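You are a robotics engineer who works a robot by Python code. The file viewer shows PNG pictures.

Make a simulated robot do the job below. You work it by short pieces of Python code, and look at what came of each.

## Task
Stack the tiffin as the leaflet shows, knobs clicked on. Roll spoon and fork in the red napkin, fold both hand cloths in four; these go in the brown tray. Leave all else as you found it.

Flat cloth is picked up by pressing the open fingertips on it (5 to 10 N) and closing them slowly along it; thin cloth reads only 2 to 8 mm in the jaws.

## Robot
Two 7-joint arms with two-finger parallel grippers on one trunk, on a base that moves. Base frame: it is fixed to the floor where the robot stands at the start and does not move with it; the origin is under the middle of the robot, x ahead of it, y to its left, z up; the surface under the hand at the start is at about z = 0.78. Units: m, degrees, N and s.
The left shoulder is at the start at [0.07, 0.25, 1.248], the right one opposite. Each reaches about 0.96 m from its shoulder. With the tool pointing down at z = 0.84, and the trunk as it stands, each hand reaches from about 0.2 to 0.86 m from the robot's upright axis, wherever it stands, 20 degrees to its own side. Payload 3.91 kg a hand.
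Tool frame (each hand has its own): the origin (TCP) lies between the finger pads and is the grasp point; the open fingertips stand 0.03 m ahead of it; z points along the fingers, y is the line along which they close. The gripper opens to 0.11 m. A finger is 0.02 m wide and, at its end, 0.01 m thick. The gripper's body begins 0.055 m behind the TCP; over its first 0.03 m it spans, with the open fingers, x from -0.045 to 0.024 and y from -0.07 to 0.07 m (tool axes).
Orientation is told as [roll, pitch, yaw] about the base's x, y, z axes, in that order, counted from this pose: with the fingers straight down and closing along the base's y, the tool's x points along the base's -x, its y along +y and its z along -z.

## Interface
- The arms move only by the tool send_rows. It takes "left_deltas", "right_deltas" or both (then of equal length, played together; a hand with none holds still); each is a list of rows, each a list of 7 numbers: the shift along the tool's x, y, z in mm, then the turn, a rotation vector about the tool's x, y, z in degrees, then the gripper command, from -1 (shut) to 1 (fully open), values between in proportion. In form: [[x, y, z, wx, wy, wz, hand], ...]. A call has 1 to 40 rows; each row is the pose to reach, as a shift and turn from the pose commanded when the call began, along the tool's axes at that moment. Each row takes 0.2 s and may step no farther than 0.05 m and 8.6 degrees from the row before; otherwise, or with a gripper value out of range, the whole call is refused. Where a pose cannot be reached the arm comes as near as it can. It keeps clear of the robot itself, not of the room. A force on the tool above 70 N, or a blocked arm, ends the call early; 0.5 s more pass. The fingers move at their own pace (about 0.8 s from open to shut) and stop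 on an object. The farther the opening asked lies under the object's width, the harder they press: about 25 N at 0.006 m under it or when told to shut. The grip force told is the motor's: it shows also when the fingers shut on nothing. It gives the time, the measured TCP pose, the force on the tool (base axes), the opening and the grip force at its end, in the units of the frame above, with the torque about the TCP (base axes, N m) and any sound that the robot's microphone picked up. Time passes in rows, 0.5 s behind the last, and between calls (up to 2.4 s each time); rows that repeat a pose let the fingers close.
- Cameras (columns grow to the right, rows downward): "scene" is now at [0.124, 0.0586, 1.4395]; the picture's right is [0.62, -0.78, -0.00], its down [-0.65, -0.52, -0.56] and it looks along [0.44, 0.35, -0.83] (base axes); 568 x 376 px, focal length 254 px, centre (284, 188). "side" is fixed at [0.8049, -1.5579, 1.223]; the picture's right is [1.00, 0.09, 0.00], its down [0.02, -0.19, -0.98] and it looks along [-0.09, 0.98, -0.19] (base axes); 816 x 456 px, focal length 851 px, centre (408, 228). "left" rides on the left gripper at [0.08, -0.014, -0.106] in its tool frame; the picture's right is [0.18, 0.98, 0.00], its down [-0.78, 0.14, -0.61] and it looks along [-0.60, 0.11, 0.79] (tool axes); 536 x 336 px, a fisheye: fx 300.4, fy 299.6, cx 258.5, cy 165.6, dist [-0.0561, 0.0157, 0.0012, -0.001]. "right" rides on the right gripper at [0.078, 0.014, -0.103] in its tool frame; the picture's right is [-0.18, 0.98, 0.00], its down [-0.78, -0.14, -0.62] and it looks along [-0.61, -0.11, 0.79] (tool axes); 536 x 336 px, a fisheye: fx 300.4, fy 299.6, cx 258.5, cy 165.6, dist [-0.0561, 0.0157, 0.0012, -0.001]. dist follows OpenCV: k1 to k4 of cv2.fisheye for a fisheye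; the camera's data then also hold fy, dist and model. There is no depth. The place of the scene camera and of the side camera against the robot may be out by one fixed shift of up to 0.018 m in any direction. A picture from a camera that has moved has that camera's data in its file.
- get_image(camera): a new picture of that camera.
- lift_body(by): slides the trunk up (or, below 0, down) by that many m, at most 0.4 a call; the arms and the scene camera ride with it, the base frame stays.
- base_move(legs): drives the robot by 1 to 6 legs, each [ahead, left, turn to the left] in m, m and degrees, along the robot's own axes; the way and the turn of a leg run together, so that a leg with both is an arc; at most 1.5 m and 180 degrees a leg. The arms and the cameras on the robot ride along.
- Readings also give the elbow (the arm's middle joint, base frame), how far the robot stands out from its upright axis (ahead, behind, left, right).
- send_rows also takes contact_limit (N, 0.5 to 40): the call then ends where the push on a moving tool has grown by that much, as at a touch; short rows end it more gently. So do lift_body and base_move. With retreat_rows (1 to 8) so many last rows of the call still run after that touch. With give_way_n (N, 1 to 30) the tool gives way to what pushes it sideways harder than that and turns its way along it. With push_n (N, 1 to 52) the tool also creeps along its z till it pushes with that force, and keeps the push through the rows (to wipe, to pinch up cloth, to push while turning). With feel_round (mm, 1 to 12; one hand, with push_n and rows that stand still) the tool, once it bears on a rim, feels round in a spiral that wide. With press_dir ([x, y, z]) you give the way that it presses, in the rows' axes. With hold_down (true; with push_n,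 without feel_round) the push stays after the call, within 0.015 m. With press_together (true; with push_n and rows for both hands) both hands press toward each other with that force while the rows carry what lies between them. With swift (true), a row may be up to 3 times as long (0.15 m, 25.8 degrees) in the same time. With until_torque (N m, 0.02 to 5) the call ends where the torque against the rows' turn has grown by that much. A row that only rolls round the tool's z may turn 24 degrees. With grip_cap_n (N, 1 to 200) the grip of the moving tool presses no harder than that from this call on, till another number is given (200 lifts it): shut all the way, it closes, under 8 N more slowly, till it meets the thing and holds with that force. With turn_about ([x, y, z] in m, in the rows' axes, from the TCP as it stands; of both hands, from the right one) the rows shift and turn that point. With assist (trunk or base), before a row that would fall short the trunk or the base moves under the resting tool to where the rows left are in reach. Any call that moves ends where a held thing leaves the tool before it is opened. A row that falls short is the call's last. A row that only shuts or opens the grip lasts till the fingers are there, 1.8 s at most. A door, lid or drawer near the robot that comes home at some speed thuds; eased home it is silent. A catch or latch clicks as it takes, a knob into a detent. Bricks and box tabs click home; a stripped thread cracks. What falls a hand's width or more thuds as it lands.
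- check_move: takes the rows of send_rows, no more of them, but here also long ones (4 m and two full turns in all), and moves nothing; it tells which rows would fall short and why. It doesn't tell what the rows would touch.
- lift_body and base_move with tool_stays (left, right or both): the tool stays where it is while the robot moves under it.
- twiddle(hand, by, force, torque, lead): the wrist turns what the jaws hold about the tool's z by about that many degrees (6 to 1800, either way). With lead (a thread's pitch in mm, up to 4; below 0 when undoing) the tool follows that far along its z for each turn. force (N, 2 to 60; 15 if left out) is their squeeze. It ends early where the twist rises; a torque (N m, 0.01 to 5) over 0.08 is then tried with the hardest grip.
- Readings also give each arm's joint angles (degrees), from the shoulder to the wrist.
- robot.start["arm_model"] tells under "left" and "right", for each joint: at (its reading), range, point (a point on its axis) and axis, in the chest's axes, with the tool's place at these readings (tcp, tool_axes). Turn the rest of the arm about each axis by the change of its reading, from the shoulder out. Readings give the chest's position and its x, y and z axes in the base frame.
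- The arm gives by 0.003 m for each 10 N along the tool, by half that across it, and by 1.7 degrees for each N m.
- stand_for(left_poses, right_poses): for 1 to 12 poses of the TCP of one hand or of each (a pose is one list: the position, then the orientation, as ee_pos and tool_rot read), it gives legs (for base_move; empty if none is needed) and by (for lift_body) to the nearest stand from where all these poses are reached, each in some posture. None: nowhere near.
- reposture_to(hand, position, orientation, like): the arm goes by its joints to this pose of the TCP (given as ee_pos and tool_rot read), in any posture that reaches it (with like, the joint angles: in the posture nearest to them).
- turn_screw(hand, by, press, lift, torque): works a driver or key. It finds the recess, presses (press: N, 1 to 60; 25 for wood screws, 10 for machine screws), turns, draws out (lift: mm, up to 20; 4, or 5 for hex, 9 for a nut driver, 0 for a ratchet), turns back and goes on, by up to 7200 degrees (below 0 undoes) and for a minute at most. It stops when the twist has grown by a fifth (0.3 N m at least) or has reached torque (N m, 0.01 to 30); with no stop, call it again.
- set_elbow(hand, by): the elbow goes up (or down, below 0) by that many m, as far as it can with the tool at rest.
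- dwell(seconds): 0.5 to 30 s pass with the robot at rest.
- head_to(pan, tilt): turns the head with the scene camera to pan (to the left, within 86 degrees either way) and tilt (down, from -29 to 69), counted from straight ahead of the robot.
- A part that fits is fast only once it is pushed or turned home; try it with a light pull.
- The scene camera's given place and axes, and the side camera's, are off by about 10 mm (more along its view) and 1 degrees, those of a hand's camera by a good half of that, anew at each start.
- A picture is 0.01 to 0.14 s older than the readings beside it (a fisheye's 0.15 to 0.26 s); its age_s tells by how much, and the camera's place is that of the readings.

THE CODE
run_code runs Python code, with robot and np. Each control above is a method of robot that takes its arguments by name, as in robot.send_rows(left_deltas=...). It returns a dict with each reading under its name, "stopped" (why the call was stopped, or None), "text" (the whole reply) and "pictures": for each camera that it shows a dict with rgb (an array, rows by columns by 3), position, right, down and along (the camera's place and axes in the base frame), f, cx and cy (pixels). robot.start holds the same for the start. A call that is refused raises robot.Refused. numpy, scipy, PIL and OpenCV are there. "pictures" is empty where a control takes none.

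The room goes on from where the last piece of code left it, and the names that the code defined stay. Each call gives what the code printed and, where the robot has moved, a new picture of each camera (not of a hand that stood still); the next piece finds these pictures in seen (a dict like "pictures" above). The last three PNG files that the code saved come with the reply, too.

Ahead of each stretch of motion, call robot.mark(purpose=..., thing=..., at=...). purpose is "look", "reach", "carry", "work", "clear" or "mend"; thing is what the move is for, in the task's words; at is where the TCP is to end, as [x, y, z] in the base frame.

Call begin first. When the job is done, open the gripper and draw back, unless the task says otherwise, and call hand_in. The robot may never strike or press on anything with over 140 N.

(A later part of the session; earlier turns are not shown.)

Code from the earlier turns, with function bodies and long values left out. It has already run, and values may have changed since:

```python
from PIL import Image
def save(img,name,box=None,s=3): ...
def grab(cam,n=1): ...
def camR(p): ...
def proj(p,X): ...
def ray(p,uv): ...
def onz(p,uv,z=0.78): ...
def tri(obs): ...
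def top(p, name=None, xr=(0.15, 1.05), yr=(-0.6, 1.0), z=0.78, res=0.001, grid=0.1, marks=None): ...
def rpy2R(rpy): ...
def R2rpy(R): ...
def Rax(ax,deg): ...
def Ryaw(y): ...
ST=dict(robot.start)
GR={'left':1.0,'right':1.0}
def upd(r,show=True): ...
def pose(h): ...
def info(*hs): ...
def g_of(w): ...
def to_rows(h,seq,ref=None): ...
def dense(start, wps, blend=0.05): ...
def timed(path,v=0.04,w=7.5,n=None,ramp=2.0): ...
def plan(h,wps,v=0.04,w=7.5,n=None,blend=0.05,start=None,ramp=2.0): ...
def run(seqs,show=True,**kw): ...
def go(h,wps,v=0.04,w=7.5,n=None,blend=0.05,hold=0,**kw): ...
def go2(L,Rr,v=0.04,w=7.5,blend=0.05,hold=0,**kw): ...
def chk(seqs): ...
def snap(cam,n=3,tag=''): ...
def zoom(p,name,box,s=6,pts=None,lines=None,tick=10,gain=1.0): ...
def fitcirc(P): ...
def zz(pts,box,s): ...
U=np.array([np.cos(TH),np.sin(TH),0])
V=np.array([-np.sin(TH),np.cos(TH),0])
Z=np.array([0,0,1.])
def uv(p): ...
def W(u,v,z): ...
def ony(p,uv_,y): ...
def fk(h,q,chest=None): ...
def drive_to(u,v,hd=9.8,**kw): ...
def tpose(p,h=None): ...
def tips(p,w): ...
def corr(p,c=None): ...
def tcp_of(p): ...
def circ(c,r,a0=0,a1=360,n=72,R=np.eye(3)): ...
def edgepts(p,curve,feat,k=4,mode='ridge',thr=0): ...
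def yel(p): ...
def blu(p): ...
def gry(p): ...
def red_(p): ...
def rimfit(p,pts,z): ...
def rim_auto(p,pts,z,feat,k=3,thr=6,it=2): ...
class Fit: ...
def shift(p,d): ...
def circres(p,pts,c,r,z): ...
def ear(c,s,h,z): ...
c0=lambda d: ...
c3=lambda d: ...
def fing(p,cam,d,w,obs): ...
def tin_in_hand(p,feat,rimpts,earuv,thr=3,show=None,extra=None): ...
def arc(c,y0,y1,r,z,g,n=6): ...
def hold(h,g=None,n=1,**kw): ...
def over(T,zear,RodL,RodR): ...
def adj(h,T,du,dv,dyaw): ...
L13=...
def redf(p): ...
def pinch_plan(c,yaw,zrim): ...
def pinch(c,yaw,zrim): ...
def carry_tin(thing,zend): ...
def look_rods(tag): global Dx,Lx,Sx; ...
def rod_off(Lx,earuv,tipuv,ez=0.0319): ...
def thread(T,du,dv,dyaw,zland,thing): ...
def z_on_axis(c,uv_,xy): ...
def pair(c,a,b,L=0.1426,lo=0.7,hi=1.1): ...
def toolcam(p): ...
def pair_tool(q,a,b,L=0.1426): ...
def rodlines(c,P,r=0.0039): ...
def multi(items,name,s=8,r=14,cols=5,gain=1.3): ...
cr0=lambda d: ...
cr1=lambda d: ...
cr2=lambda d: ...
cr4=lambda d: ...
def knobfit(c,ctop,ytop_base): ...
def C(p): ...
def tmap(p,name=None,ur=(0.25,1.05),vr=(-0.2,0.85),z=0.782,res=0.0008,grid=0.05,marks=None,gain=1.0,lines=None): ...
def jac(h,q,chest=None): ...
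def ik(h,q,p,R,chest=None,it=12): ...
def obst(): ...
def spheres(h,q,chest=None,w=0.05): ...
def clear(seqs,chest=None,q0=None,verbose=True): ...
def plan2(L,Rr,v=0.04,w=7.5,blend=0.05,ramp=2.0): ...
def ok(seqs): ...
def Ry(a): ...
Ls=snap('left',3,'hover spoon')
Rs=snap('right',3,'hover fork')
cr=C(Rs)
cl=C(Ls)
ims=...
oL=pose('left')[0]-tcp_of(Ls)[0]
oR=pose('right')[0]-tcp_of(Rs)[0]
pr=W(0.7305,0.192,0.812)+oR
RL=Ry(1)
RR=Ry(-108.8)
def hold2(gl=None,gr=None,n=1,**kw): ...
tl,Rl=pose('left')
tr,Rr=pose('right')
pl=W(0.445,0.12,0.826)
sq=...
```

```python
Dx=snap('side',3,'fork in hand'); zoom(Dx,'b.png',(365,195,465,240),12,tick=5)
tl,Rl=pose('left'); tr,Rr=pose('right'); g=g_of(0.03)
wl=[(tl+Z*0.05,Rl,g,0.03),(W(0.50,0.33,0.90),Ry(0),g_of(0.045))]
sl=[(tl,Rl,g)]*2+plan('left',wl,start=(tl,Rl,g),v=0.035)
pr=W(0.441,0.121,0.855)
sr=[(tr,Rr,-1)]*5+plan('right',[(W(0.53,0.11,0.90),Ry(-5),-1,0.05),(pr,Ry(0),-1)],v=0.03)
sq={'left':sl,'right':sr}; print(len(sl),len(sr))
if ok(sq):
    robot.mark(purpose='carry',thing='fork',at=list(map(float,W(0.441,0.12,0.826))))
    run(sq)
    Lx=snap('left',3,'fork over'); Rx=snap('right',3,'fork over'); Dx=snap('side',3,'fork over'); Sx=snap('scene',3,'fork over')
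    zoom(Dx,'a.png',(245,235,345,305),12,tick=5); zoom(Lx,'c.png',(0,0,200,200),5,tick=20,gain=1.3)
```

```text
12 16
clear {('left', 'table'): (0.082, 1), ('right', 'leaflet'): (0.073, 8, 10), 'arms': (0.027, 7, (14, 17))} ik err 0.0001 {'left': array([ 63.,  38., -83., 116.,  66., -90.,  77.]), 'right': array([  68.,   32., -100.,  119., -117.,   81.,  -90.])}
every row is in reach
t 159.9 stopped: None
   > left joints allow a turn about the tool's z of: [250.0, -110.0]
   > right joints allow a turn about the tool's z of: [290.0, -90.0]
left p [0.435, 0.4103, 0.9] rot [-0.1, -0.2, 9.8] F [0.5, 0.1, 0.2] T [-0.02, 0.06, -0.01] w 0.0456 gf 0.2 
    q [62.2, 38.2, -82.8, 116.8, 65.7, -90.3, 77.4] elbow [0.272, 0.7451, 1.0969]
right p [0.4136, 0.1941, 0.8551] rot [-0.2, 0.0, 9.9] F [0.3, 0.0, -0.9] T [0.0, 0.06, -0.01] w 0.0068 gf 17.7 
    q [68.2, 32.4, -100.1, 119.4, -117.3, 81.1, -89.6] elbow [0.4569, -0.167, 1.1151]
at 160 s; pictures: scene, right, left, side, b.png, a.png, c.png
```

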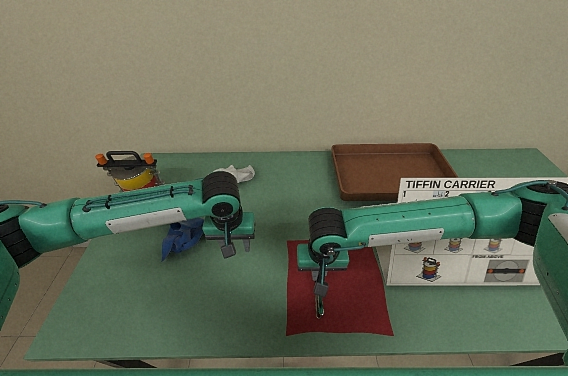

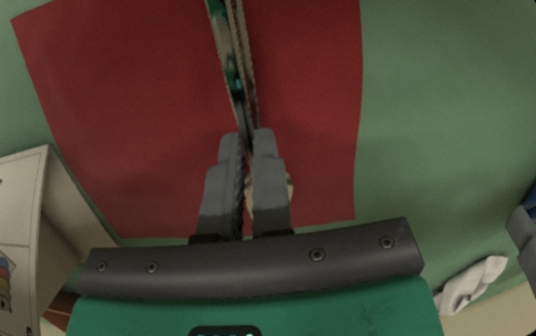

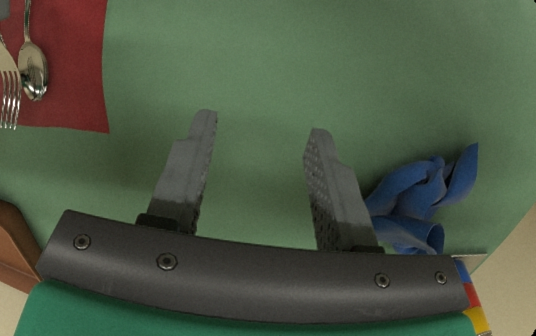

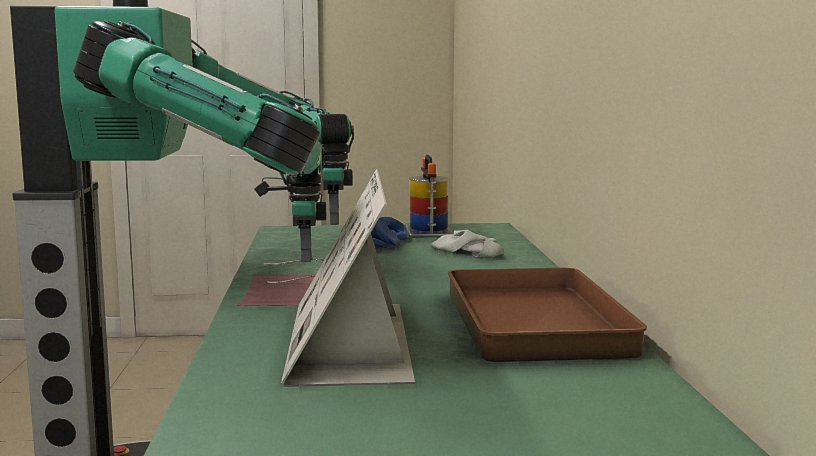

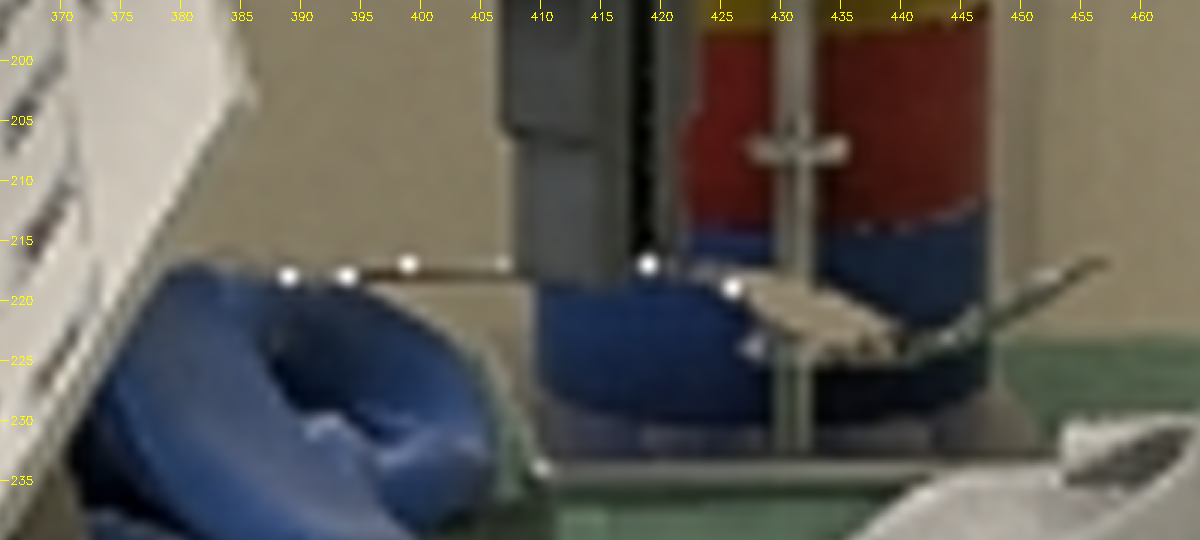

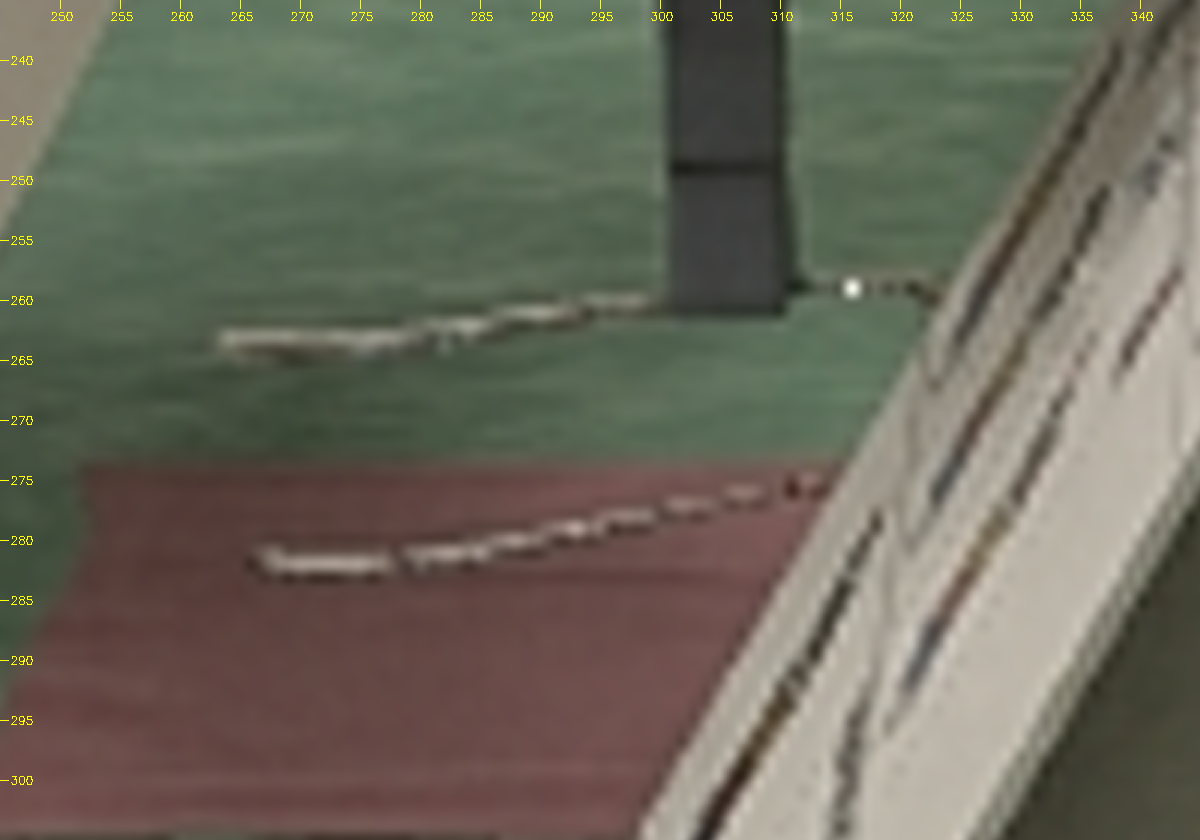

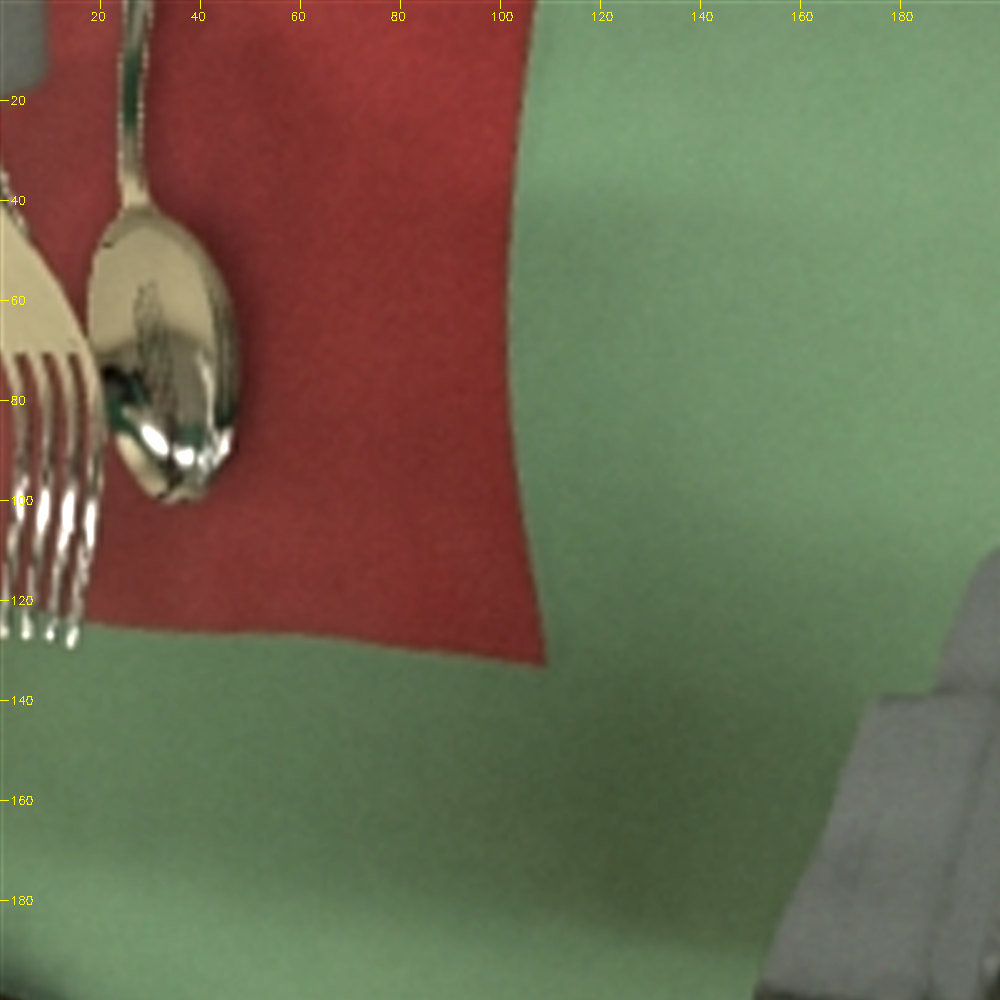

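```python
zoom(Rx,'a.png',(180,0,320,230),5,tick=10,gain=1.4)
c=C(Rx); t,R=tcp_of(Rx)
print('tcp',uv(t),'napkin far-left corner',uv(onz(c,(355,218.7),0.782)),'near right',uv(onz(c,(12.5,20),0.782)))
print('spoon handle',uv(onz(c,(217,10),0.788)),'bowl left edge',uv(onz(c,(293.5,188),0.793)))
print('left cam bowl',uv(onz(C(Lx),[(33,70),(26.5,20)],0.793)))
```

```text
tcp [0.4403 0.121  0.8552] napkin far-left corner [0.5708 0.199  0.782 ] near right [ 0.3147 -0.0464  0.782 ]
spoon handle [0.3664 0.1143 0.788 ] bowl left edge [0.5084 0.1427 0.793 ]
left cam bowl [[0.5088 0.1248 0.793 ]
 [0.4609 0.1217 0.793 ]]
at 160 s; pictures: a.png
```

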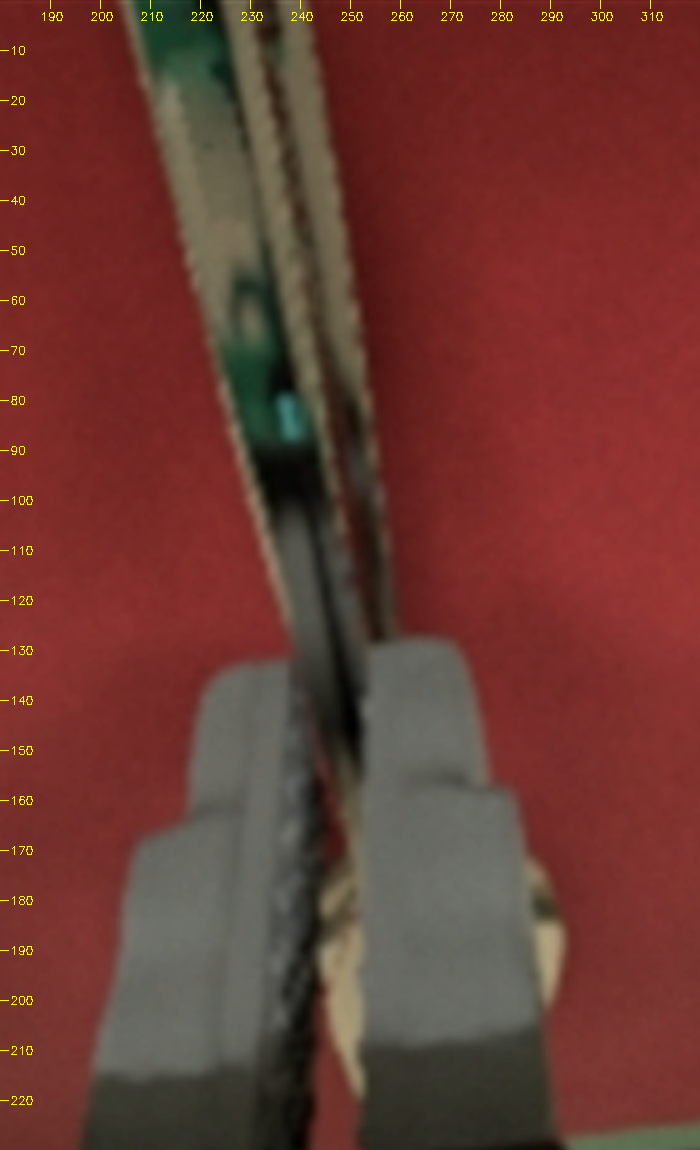

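```python
sp=uv(np.array([onz(c,(237,10),0.786),onz(c,(254,110),0.795)])); fk_=uv(np.array([onz(c,(218.5,10),0.8225),onz(c,(243,120),0.827)])); print(sp,fk_)
dv=np.mean(sp[:,1]-fk_[:,1]); print(dv)
tr,Rr=pose('right'); p1=tr+U*0.004+V*float(np.clip(dv,0,0.005))
run({'right':plan('right',[(p1-Z*0.015,Rr,-1,0.005),(np.r_[p1[:2],0.818],Rr,-1)],v=0.005,ramp=1)},contact_limit=2.5)
Dx=snap('side',3,'fork down'); zoom(Dx,'a.png',(245,245,345,305),12,tick=5)
Lx=snap('left',3,'fork down'); zoom(Lx,'c.png',(0,0,140,160),5,tick=20,gain=1.3)
```

```text
[[0.3692 0.1257 0.786 ]
 [0.4344 0.1244 0.795 ]] [[0.3627 0.1204 0.8225]
 [0.423  0.1208 0.827 ]]
0.004418646566149188
t 162.3 stopped: stopped in row 9 (right hand): the force on the tool changed by as much as was asked; the commanded pose now lies on the row's line, as far along as the tool got
   > right joints allow a turn about the tool's z of: [300.0, -90.0]
   > stopped in row 9 (right hand): the force on the tool changed by as much as was asked; the commanded pose now lies on the row's line, as far along as the tool got
right p [0.4164, 0.1994, 0.823] rot [-0.2, 0.0, 9.9] F [0.5, -0.1, 0.0] T [0.0, 0.07, -0.01] w 0.0068 gf 17.7 
    q [65.8, 31.1, -101.6, 115.7, -119.9, 78.7, -90.6] elbow [0.454, -0.1591, 1.0981]
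at 162 s; pictures: scene, right, side, a.png, c.png
```

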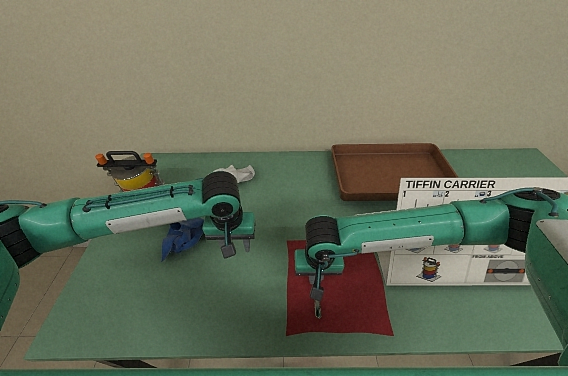

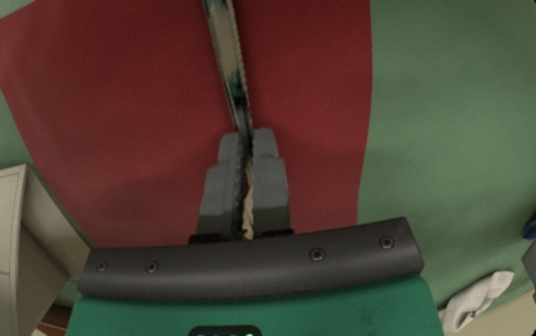

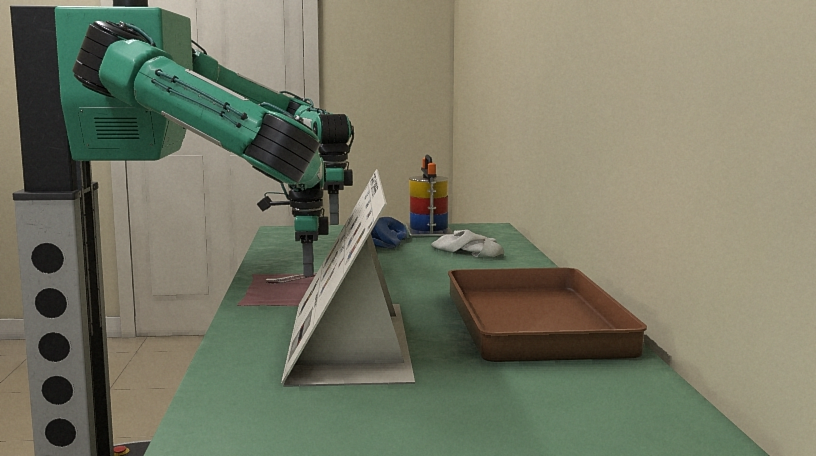

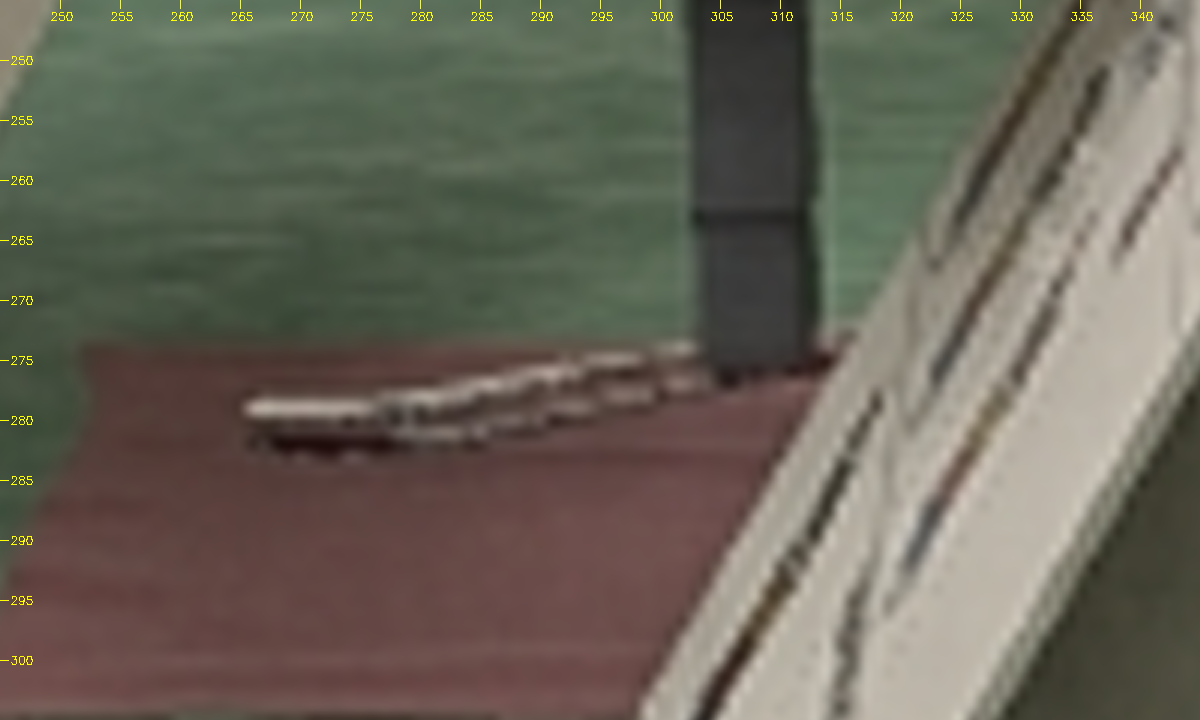

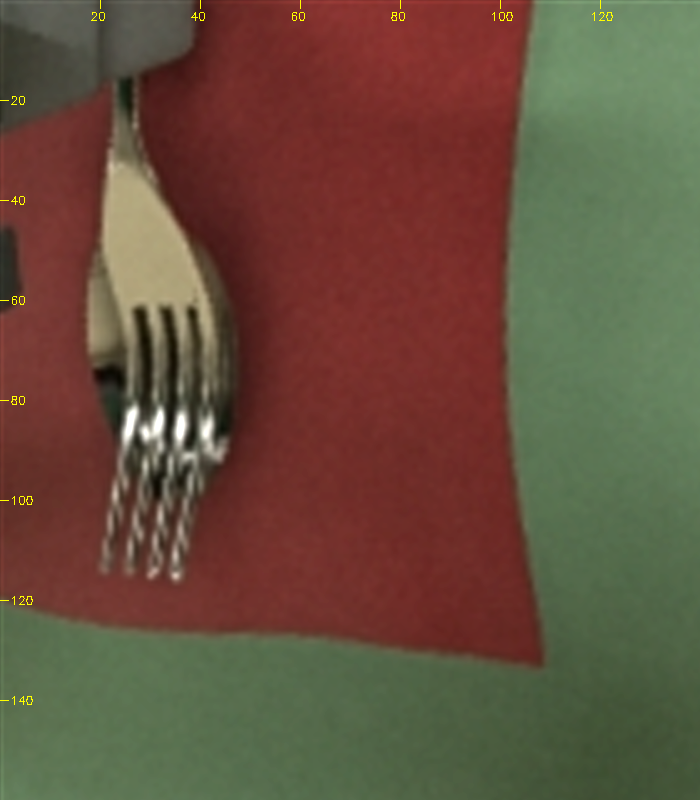

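```python
tl,Rl=pose('left'); tr,Rr=pose('right'); g=g_of(0.036)
pl=W(0.545,0.1745,0.825); pr=W(0.346,0.180,0.825)
sr=[(tr,Rr,g_of(0.02)),(tr,Rr,g_of(0.028))]+plan('right',[(tr+Z*0.035,Rr,g,0.02),(pr+Z*0.03,Ry(0),g,0.02),(pr,Ry(0),g)],start=(tr,Rr,g_of(0.028)),v=0.025)
sl=[(tl,Rl,GR['left'])]*3+plan('left',[(pl+Z*0.04+V*0.03,Ry(0),g,0.03),(pl,Ry(0),g)],n=len(sr)-2)
sq={'left':sl,'right':sr}; print(len(sl),len(sr))
if ok(sq):
    robot.mark(purpose='reach',thing='red napkin, left edge',at=list(map(float,pl-Z*0.013)))
    run(sq,grip_cap_n=200)
    Lx=snap('left',2,'edge A'); Rx=snap('right',2,'edge A'); Sx=snap('scene',3,'edge A')
    def padmarks(h):
        t,R=pose(h); w=ST[h+'_grip_width']/2
        return [uv(np.array([t+R@np.array([x,s*y,0.03]) for x,y in((0.01,w),(0.01,w+0.01),(-0.01,w+0.01),(-0.01,w),(0.01,w))])) for s in(-1,1)]
    a=tmap(Lx,None,ur=(0.45,0.62),vr=(0.08,0.26),res=0.0003,grid=0.02,lines=padmarks('left'),gain=1.2); b=tmap(Rx,None,ur=(0.27,0.44),vr=(0.08,0.26),res=0.0003,grid=0.02,lines=padmarks('right'),gain=1.2)
    Image.fromarray(np.hstack([a[:560,:600],b[:560,:600]])).save('a.png')
```

```text
12 11
clear {('left', 'table'): (0.092, 11), ('right', 'leaflet'): (0.091, 11, 5), ('right', 'table'): (0.089, 0), 'arms': (0.048, 7, (17, 15))} ik err 0.0001 {'left': array([ 60.,  14., -87.,  90.,  61., -86.,  77.]), 'right': array([  61.,   22., -105.,  123., -126.,   85.,  -74.])}
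every row is in reach
t 165.4 stopped: None
   > left joints allow a turn about the tool's z of: [250.0, -130.0]
   > right joints allow a turn about the tool's z of: [280.0, -130.0]
left p [0.5075, 0.2642, 0.825] rot [0.2, -0.1, 9.8] F [0.3, 0.1, 0.4] T [-0.02, 0.04, 0.01] w 0.0366 gf 0.0 
    q [59.6, 13.6, -86.5, 90.9, 60.1, -86.7, 77.6] elbow [0.3469, 0.5979, 1.049]
right p [0.3107, 0.2357, 0.8251] rot [0.3, 0.2, 10.0] F [0.4, 0.0, -0.1] T [0.02, 0.06, -0.01] w 0.0358 gf 0.1 
    q [61.3, 22.4, -104.6, 123.4, -126.5, 84.8, -74.2] elbow [0.4531, -0.104, 1.061]
at 165 s; pictures: scene, right, left, side, a.png
```

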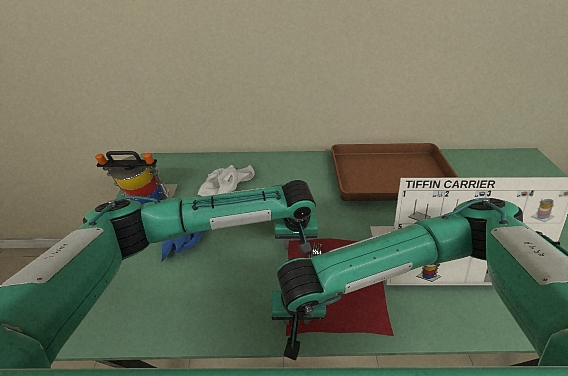

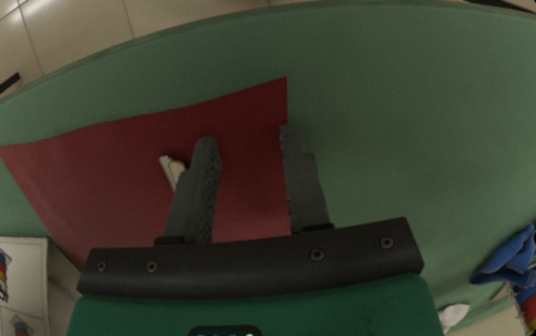

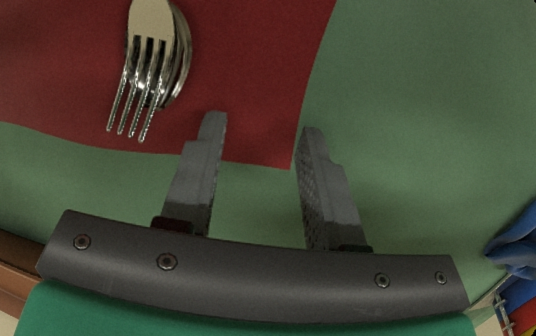

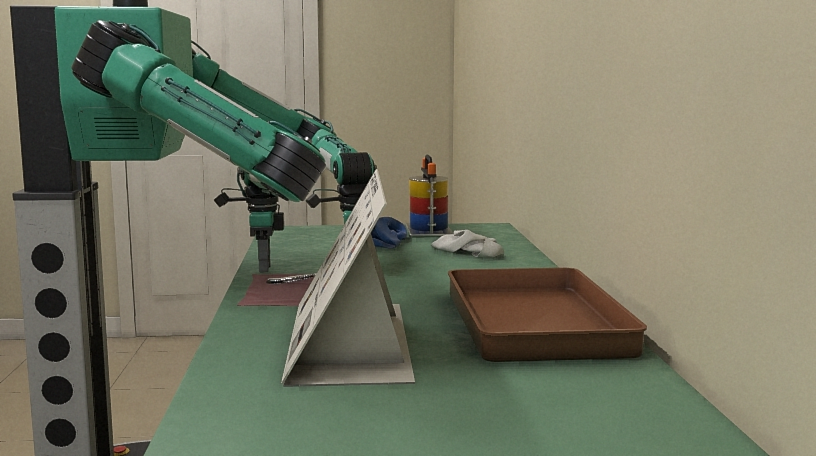

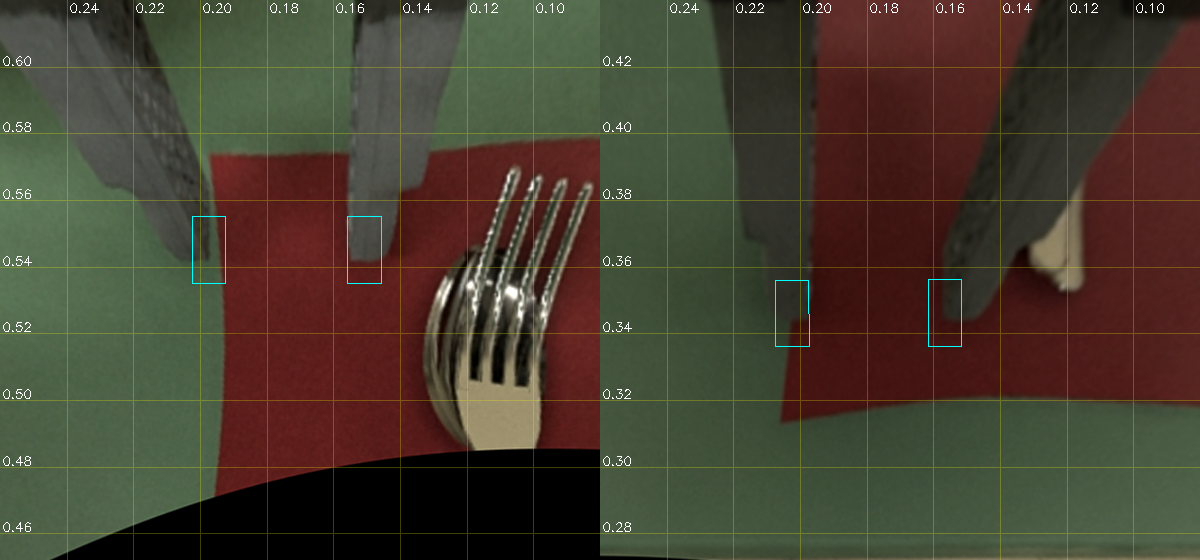

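```python
tl,Rl=pose('left'); tr,Rr=pose('right'); g=g_of(0.036)
run(plan2([(tl-V*0.006-Z*0.009,Ry(0),g)],[(tr-V*0.004-Z*0.009,Ry(0),g)],v=0.006,ramp=1),show=False)
robot.mark(purpose='work',thing='red napkin, pinch the left edge',at=list(map(float,tl-V*0.006-Z*0.013)))
def press(hs,n=4,f=7):
    r=upd(robot.send_rows(**{h+'_deltas':[[0,0,0,0,0,0,GR[h]]]*n for h in hs},push_n=f)); info(*hs); return r
def closing(hs,n=8,f=7,tail=2):
    a={h+'_deltas':[[0,0,0,0,0,0,float(x)] for x in list(np.linspace(GR[h],-1,n+1)[1:])+[-1]*tail] for h in hs}
    r=upd(robot.send_rows(**a,push_n=f)); 
    for h in hs: GR[h]=-1
    info(*hs); return r
r=press(('left','right'),4)
```

```text
t 167.9 stopped: None
   > left joints allow a turn about the tool's z of: [250.0, -130.0]
   > right joints allow a turn about the tool's z of: [290.0, -130.0]
left p [0.5084, 0.2577, 0.8085] rot [0.0, -0.2, 9.8] F [0.6, 0.2, 7.1] T [0.1, 0.07, -0.01] w 0.0356 gf 0.0 
    q [58.4, 12.5, -87.0, 88.5, 58.9, -85.2, 76.8] elbow [0.3461, 0.59, 1.041]
right p [0.3111, 0.2324, 0.8097] rot [0.0, 0.0, 9.7] F [-0.5, -0.5, 7.4] T [0.07, 0.12, 0.01] w 0.0358 gf 0.1 
    q [60.2, 22.7, -105.8, 122.0, -128.1, 83.5, -74.6] elbow [0.4489, -0.1059, 1.055]
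at 168 s; pictures: scene, right, left, side
```

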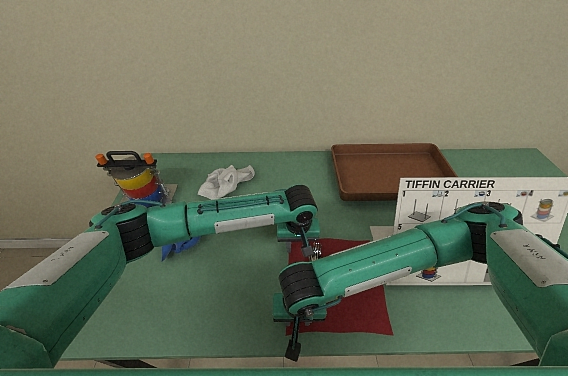

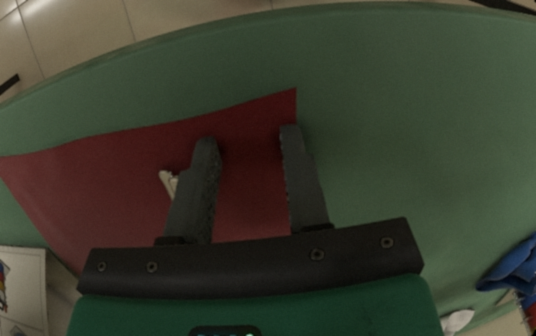

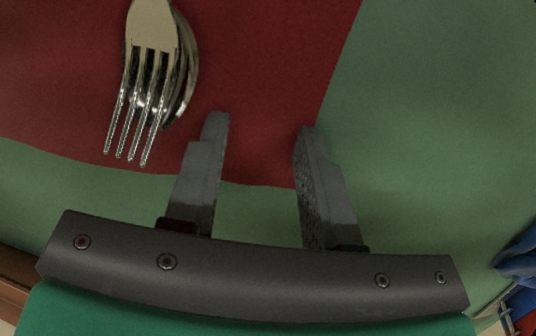

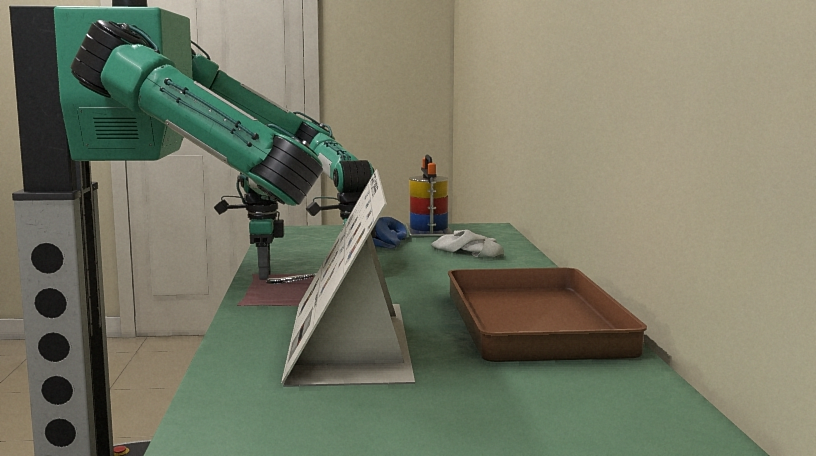

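```python
r=closing(('left','right'),8)
Lx=snap('left',2,'pinch A'); Rx=snap('right',2,'pinch A')
zoom(Lx,'a.png',(140,30,380,240),4,tick=20,gain=1.5); zoom(Rx,'b.png',(130,50,370,250),4,tick=20,gain=1.7)
```

```text
t 171.7 stopped: None
   > left joints allow a turn about the tool's z of: [250.0, -130.0]
   > right joints allow a turn about the tool's z of: [290.0, -130.0]
left p [0.5086, 0.2574, 0.8085] rot [-0.1, 0.1, 9.6] F [-1.9, 0.1, 9.4] T [0.03, 0.14, 0.0] w 0.0018 gf 24.4 
    q [58.4, 12.4, -86.8, 88.3, 59.2, -85.3, 76.5] elbow [0.3461, 0.5891, 1.04]
right p [0.3112, 0.2322, 0.8097] rot [-0.2, -0.1, 9.5] F [1.7, -0.5, 6.3] T [0.02, 0.11, -0.01] w 0.0018 gf 24.3 
    q [60.2, 22.5, -105.8, 122.0, -128.2, 83.8, -74.4] elbow [0.4489, -0.1049, 1.0549]
at 172 s; pictures: scene, right, left, side, a.png, b.png
```

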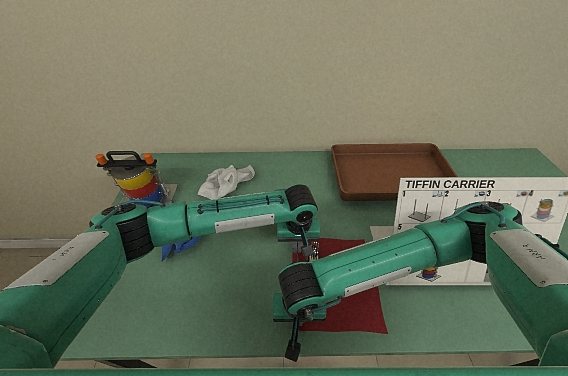

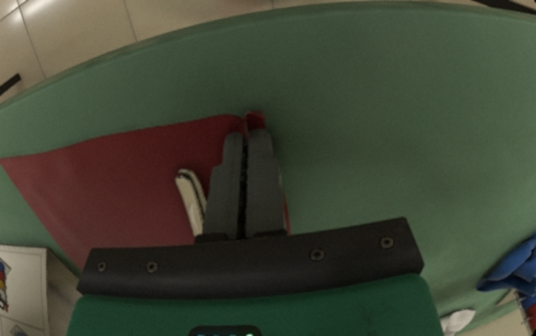

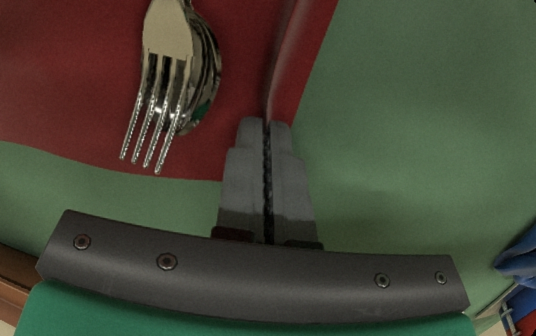

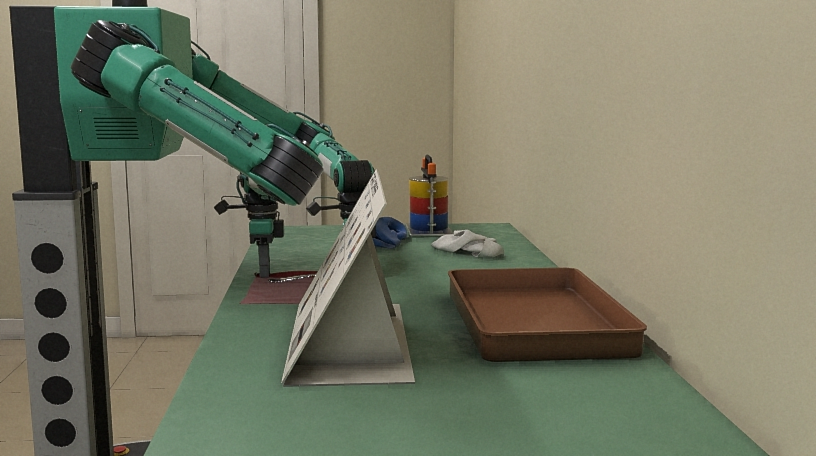

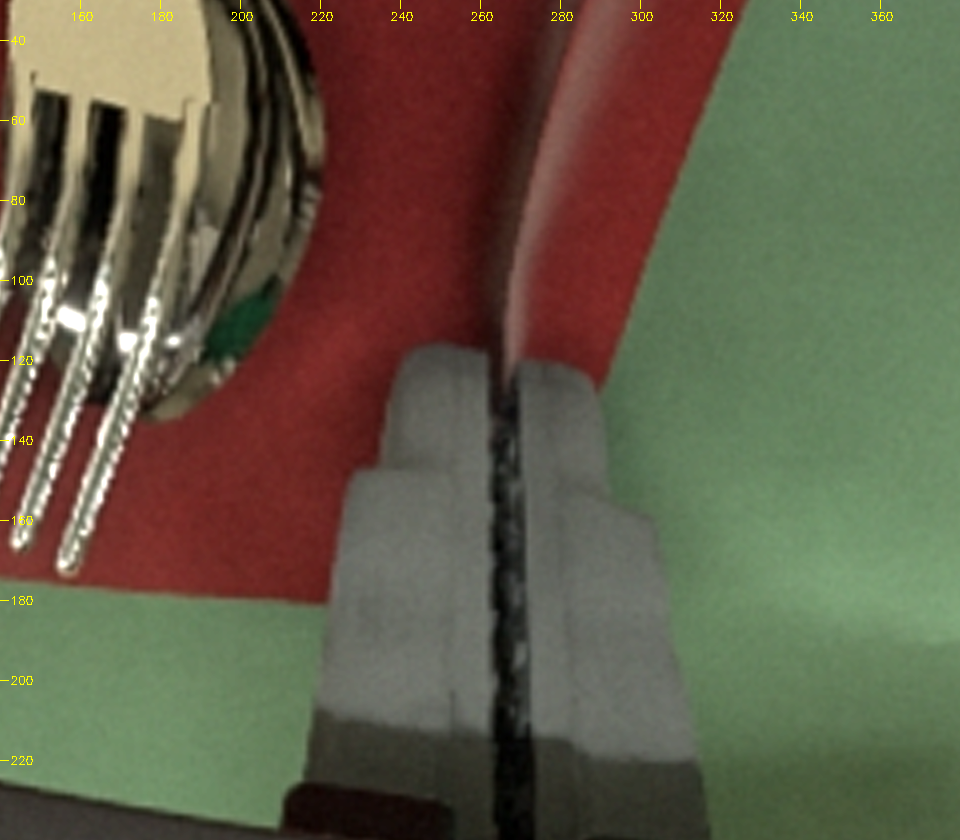

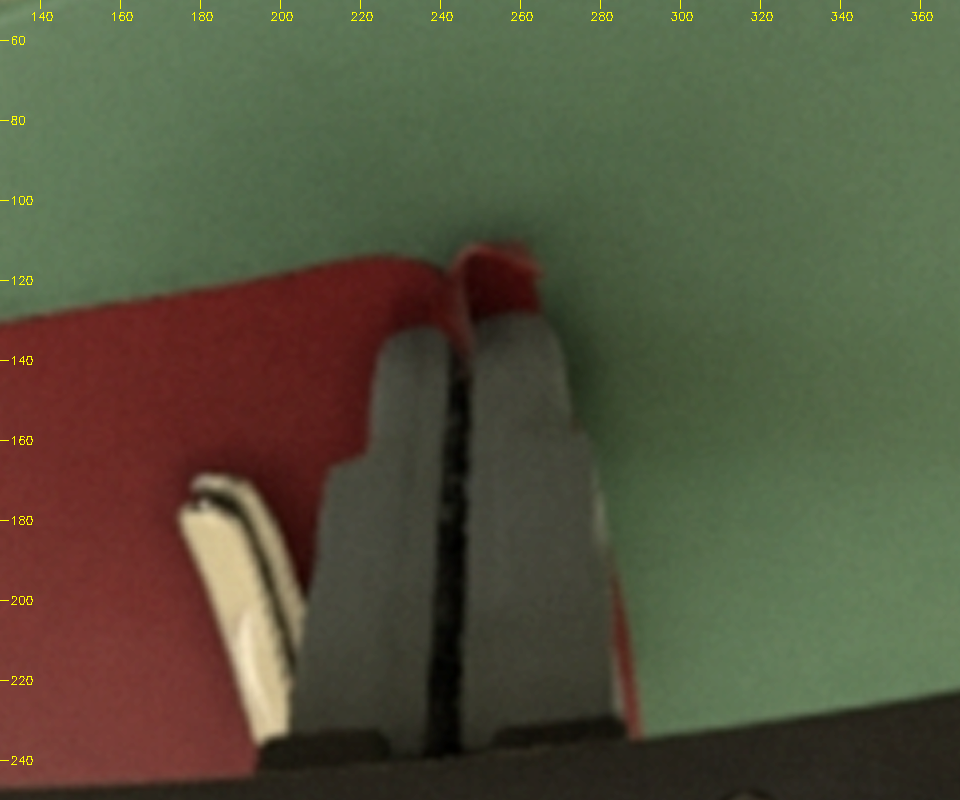

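```python
def tipp(h): t,R=pose(h); return t+R[:,2]*0.03
def Rlean(yaw,lean,dirv):
    # tool yawed (table frame), then its body leaned toward the horizontal direction dirv
    d_=np.asarray(dirv,float); d_=d_/np.linalg.norm(d_); return Rax(np.cross(Z,d_),lean)@Ry(yaw)
def tipwp(F,R,g,b=None):
    w=(np.asarray(F)-R[:,2]*0.03,R,g); return w if b is None else w+(b,)
FL,FR=tipp('left'),tipp('right'); print(uv(FL),uv(FR))
# commanded pose lies ~3 mm under the measured one
def pressed_start(h,dz=0.003): t,R=pose(h); return (t-Z*dz,R,GR[h])
def run_from(seqs,ref,**kw):
    args={h+'_deltas':to_rows(h,s,ref[h][:2]) for h,s in seqs.items()}; r=upd(robot.send_rows(**args,**kw))
    for h,s in seqs.items(): GR[h]=float(s[-1][2])
    info(*seqs.keys()); return r
ref={h:pressed_start(h) for h in('left','right')}
sq={h:plan(h,[tipwp(F+Z*0.007,Ry(0),-1,0.004),tipwp(F+Z*0.008+V*0.10,Ry(0),-1)],n=12,start=ref[h]) for h,F in(('left',FL),('right',FR))}
if ok(sq):
    robot.mark(purpose='work',thing='red napkin, draw it clear of the leaflet',at=list(map(float,sq['left'][-1][0])))
    run_from(sq,ref)
    Lx=snap('left',2,'dragged'); Rx=snap('right',2,'dragged'); Sx=snap('scene',3,'dragged')
    a=tmap(Lx,None,ur=(0.45,0.62),vr=(0.16,0.34),res=0.0003,grid=0.02,z=0.79,lines=padmarks('left'),gain=1.2); b=tmap(Rx,None,ur=(0.27,0.44),vr=(0.16,0.34),res=0.0003,grid=0.02,z=0.786,lines=padmarks('right'),gain=1.2)
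    Image.fromarray(np.hstack([a[:560,:600],b[:560,:600]])).save('a.png')
```

```text
[0.5449 0.167  0.7785] [0.3462 0.1757 0.7797]
clear {('left', 'table'): (0.075, 0), ('right', 'leaflet'): (0.07, 10, 5), ('right', 'table'): (0.076, 0), 'arms': (0.05, 1, (17, 19))} ik err 0.0002 {'left': array([ 58.,  26., -86.,  98.,  60., -84.,  73.]), 'right': array([  59.,    8., -103.,  111., -124.,   87.,  -72.])}
every row is in reach
t 175.3 stopped: None
   > left joints allow a turn about the tool's z of: [250.0, -130.0]
   > right joints allow a turn about the tool's z of: [280.0, -110.0]
left p [0.4912, 0.3578, 0.8154] rot [-0.1, 0.1, 10.1] F [0.5, -0.4, 0.3] T [0.03, 0.08, -0.01] w 0.0018 gf 24.9 
    q [58.0, 26.3, -85.7, 98.4, 60.1, -84.2, 73.2] elbow [0.3059, 0.6769, 1.0539]
right p [0.2943, 0.3308, 0.817] rot [0.0, 0.0, 9.9] F [0.5, -0.2, -0.1] T [0.04, 0.06, -0.01] w 0.0018 gf 25.4 
    q [59.5, 7.9, -103.1, 111.8, -124.7, 86.7, -71.8] elbow [0.449, -0.0041, 1.0408]
at 175 s; pictures: scene, right, left, side, a.png
```

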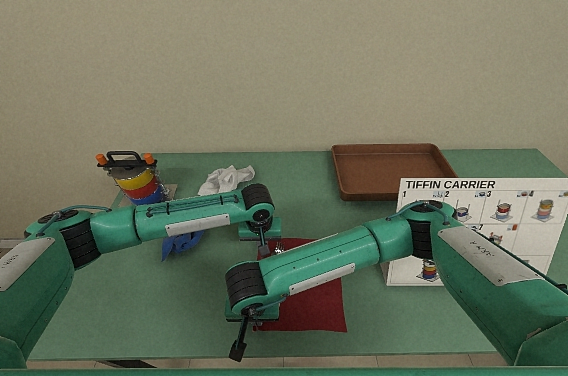

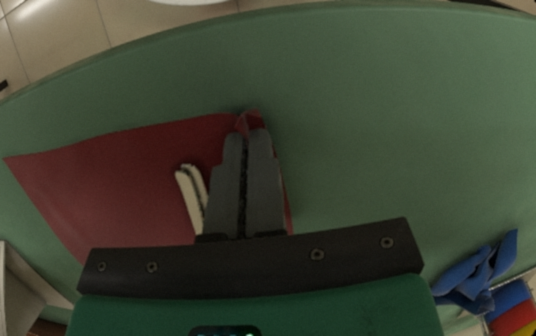

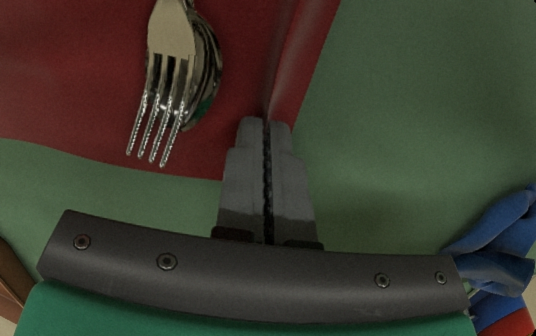

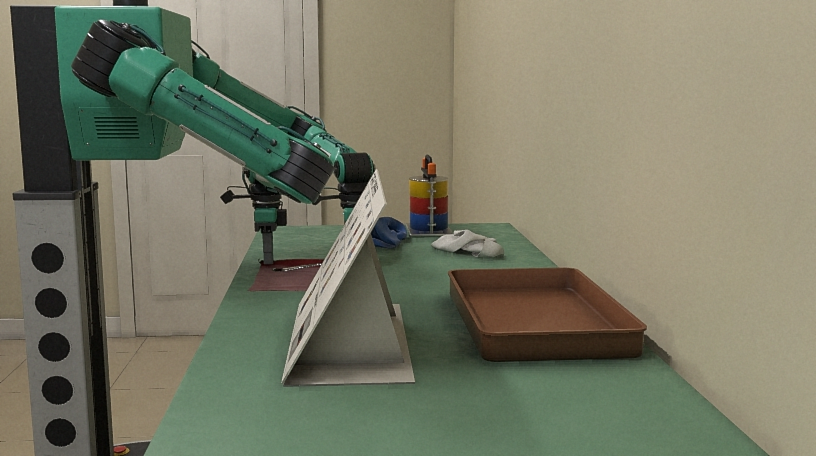

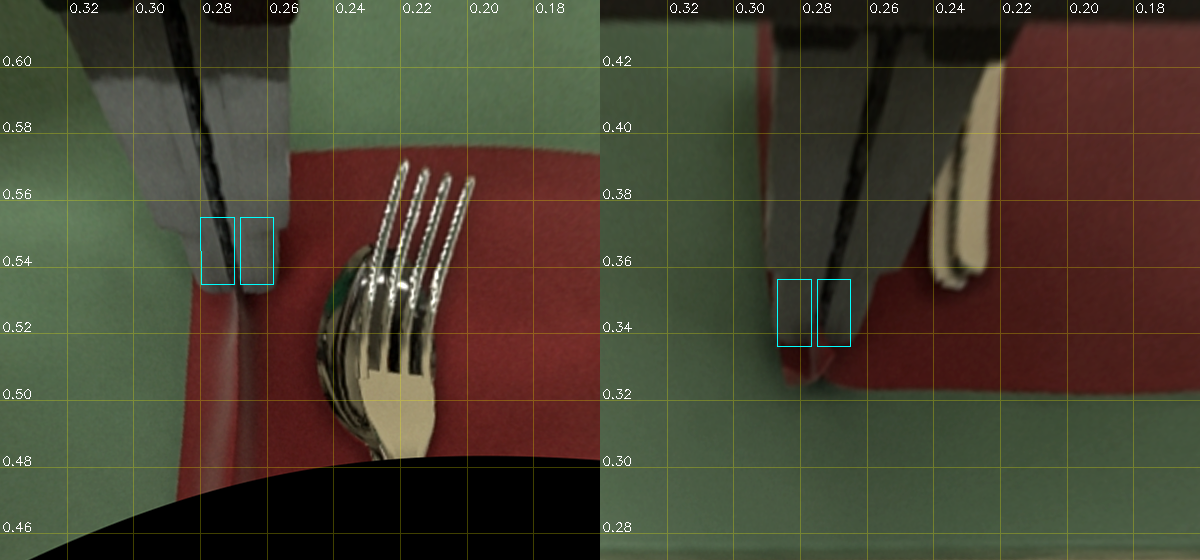

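```python
FL,FR=tipp('left'),tipp('right')
def arcwps(F,pts): return [tipwp(np.r_[(F+V*dv)[:2],z],Rlean(0,l,-V),-1,0.01) for dv,z,l in pts]
sq=plan2(arcwps(FL,[(-0.004,0.804,10),(-0.02,0.817,24),(-0.044,0.818,38)]),arcwps(FR,[(-0.004,0.803,10),(-0.02,0.814,24),(-0.048,0.812,38)]),v=0.02,w=4.5)
print(len(sq['left']))
if ok(sq):
    robot.mark(purpose='work',thing='red napkin, edge over the cutlery',at=list(map(float,sq['left'][-1][0])))
    run(sq)
    Lx=snap('left',2,'A over'); Rx=snap('right',2,'A over'); Sx=snap('scene',3,'A over'); Dx=snap('side',3,'A over')
    zoom(Lx,'a.png',(100,0,420,250),4,tick=20,gain=1.5); zoom(Rx,'b.png',(100,20,400,250),4,tick=20,gain=1.7); zoom(Dx,'c.png',(235,225,345,305),10,tick=10)
```

```text
11
clear {('left', 'table'): (0.068, 10), ('right', 'leaflet'): (0.07, 0, 5), ('right', 'table'): (0.062, 10), 'arms': (0.05, 0, (17, 19))} ik err 0.0001 {'left': array([  66.,    1.,  -98.,   77.,   62., -114.,   80.]), 'right': array([  52.,   38., -100.,  127., -138.,   46.,  -85.])}
every row is in reach
t 178.8 stopped: None
   > left joints allow a turn about the tool's z of: [250.0, -90.0]
   > right joints allow a turn about the tool's z of: [330.0, -130.0]
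left p [0.501, 0.2957, 0.8417] rot [37.8, -0.1, 9.5] F [0.7, 0.2, 0.4] T [-0.07, 0.07, 0.06] w 0.0018 gf 25.1 
    q [74.6, -1.0, -109.8, 78.1, 74.0, -105.9, 84.5] elbow [0.4068, 0.5058, 1.1349]
right p [0.3056, 0.2648, 0.8358] rot [38.2, -0.2, 9.5] F [0.4, 0.1, 0.0] T [-0.02, 0.04, 0.02] w 0.0018 gf 25.4 
    q [51.3, 37.8, -99.4, 127.1, -138.8, 45.9, -83.9] elbow [0.3949, -0.21, 1.04]
at 179 s; pictures: scene, right, left, side, a.png, b.png, c.png
```

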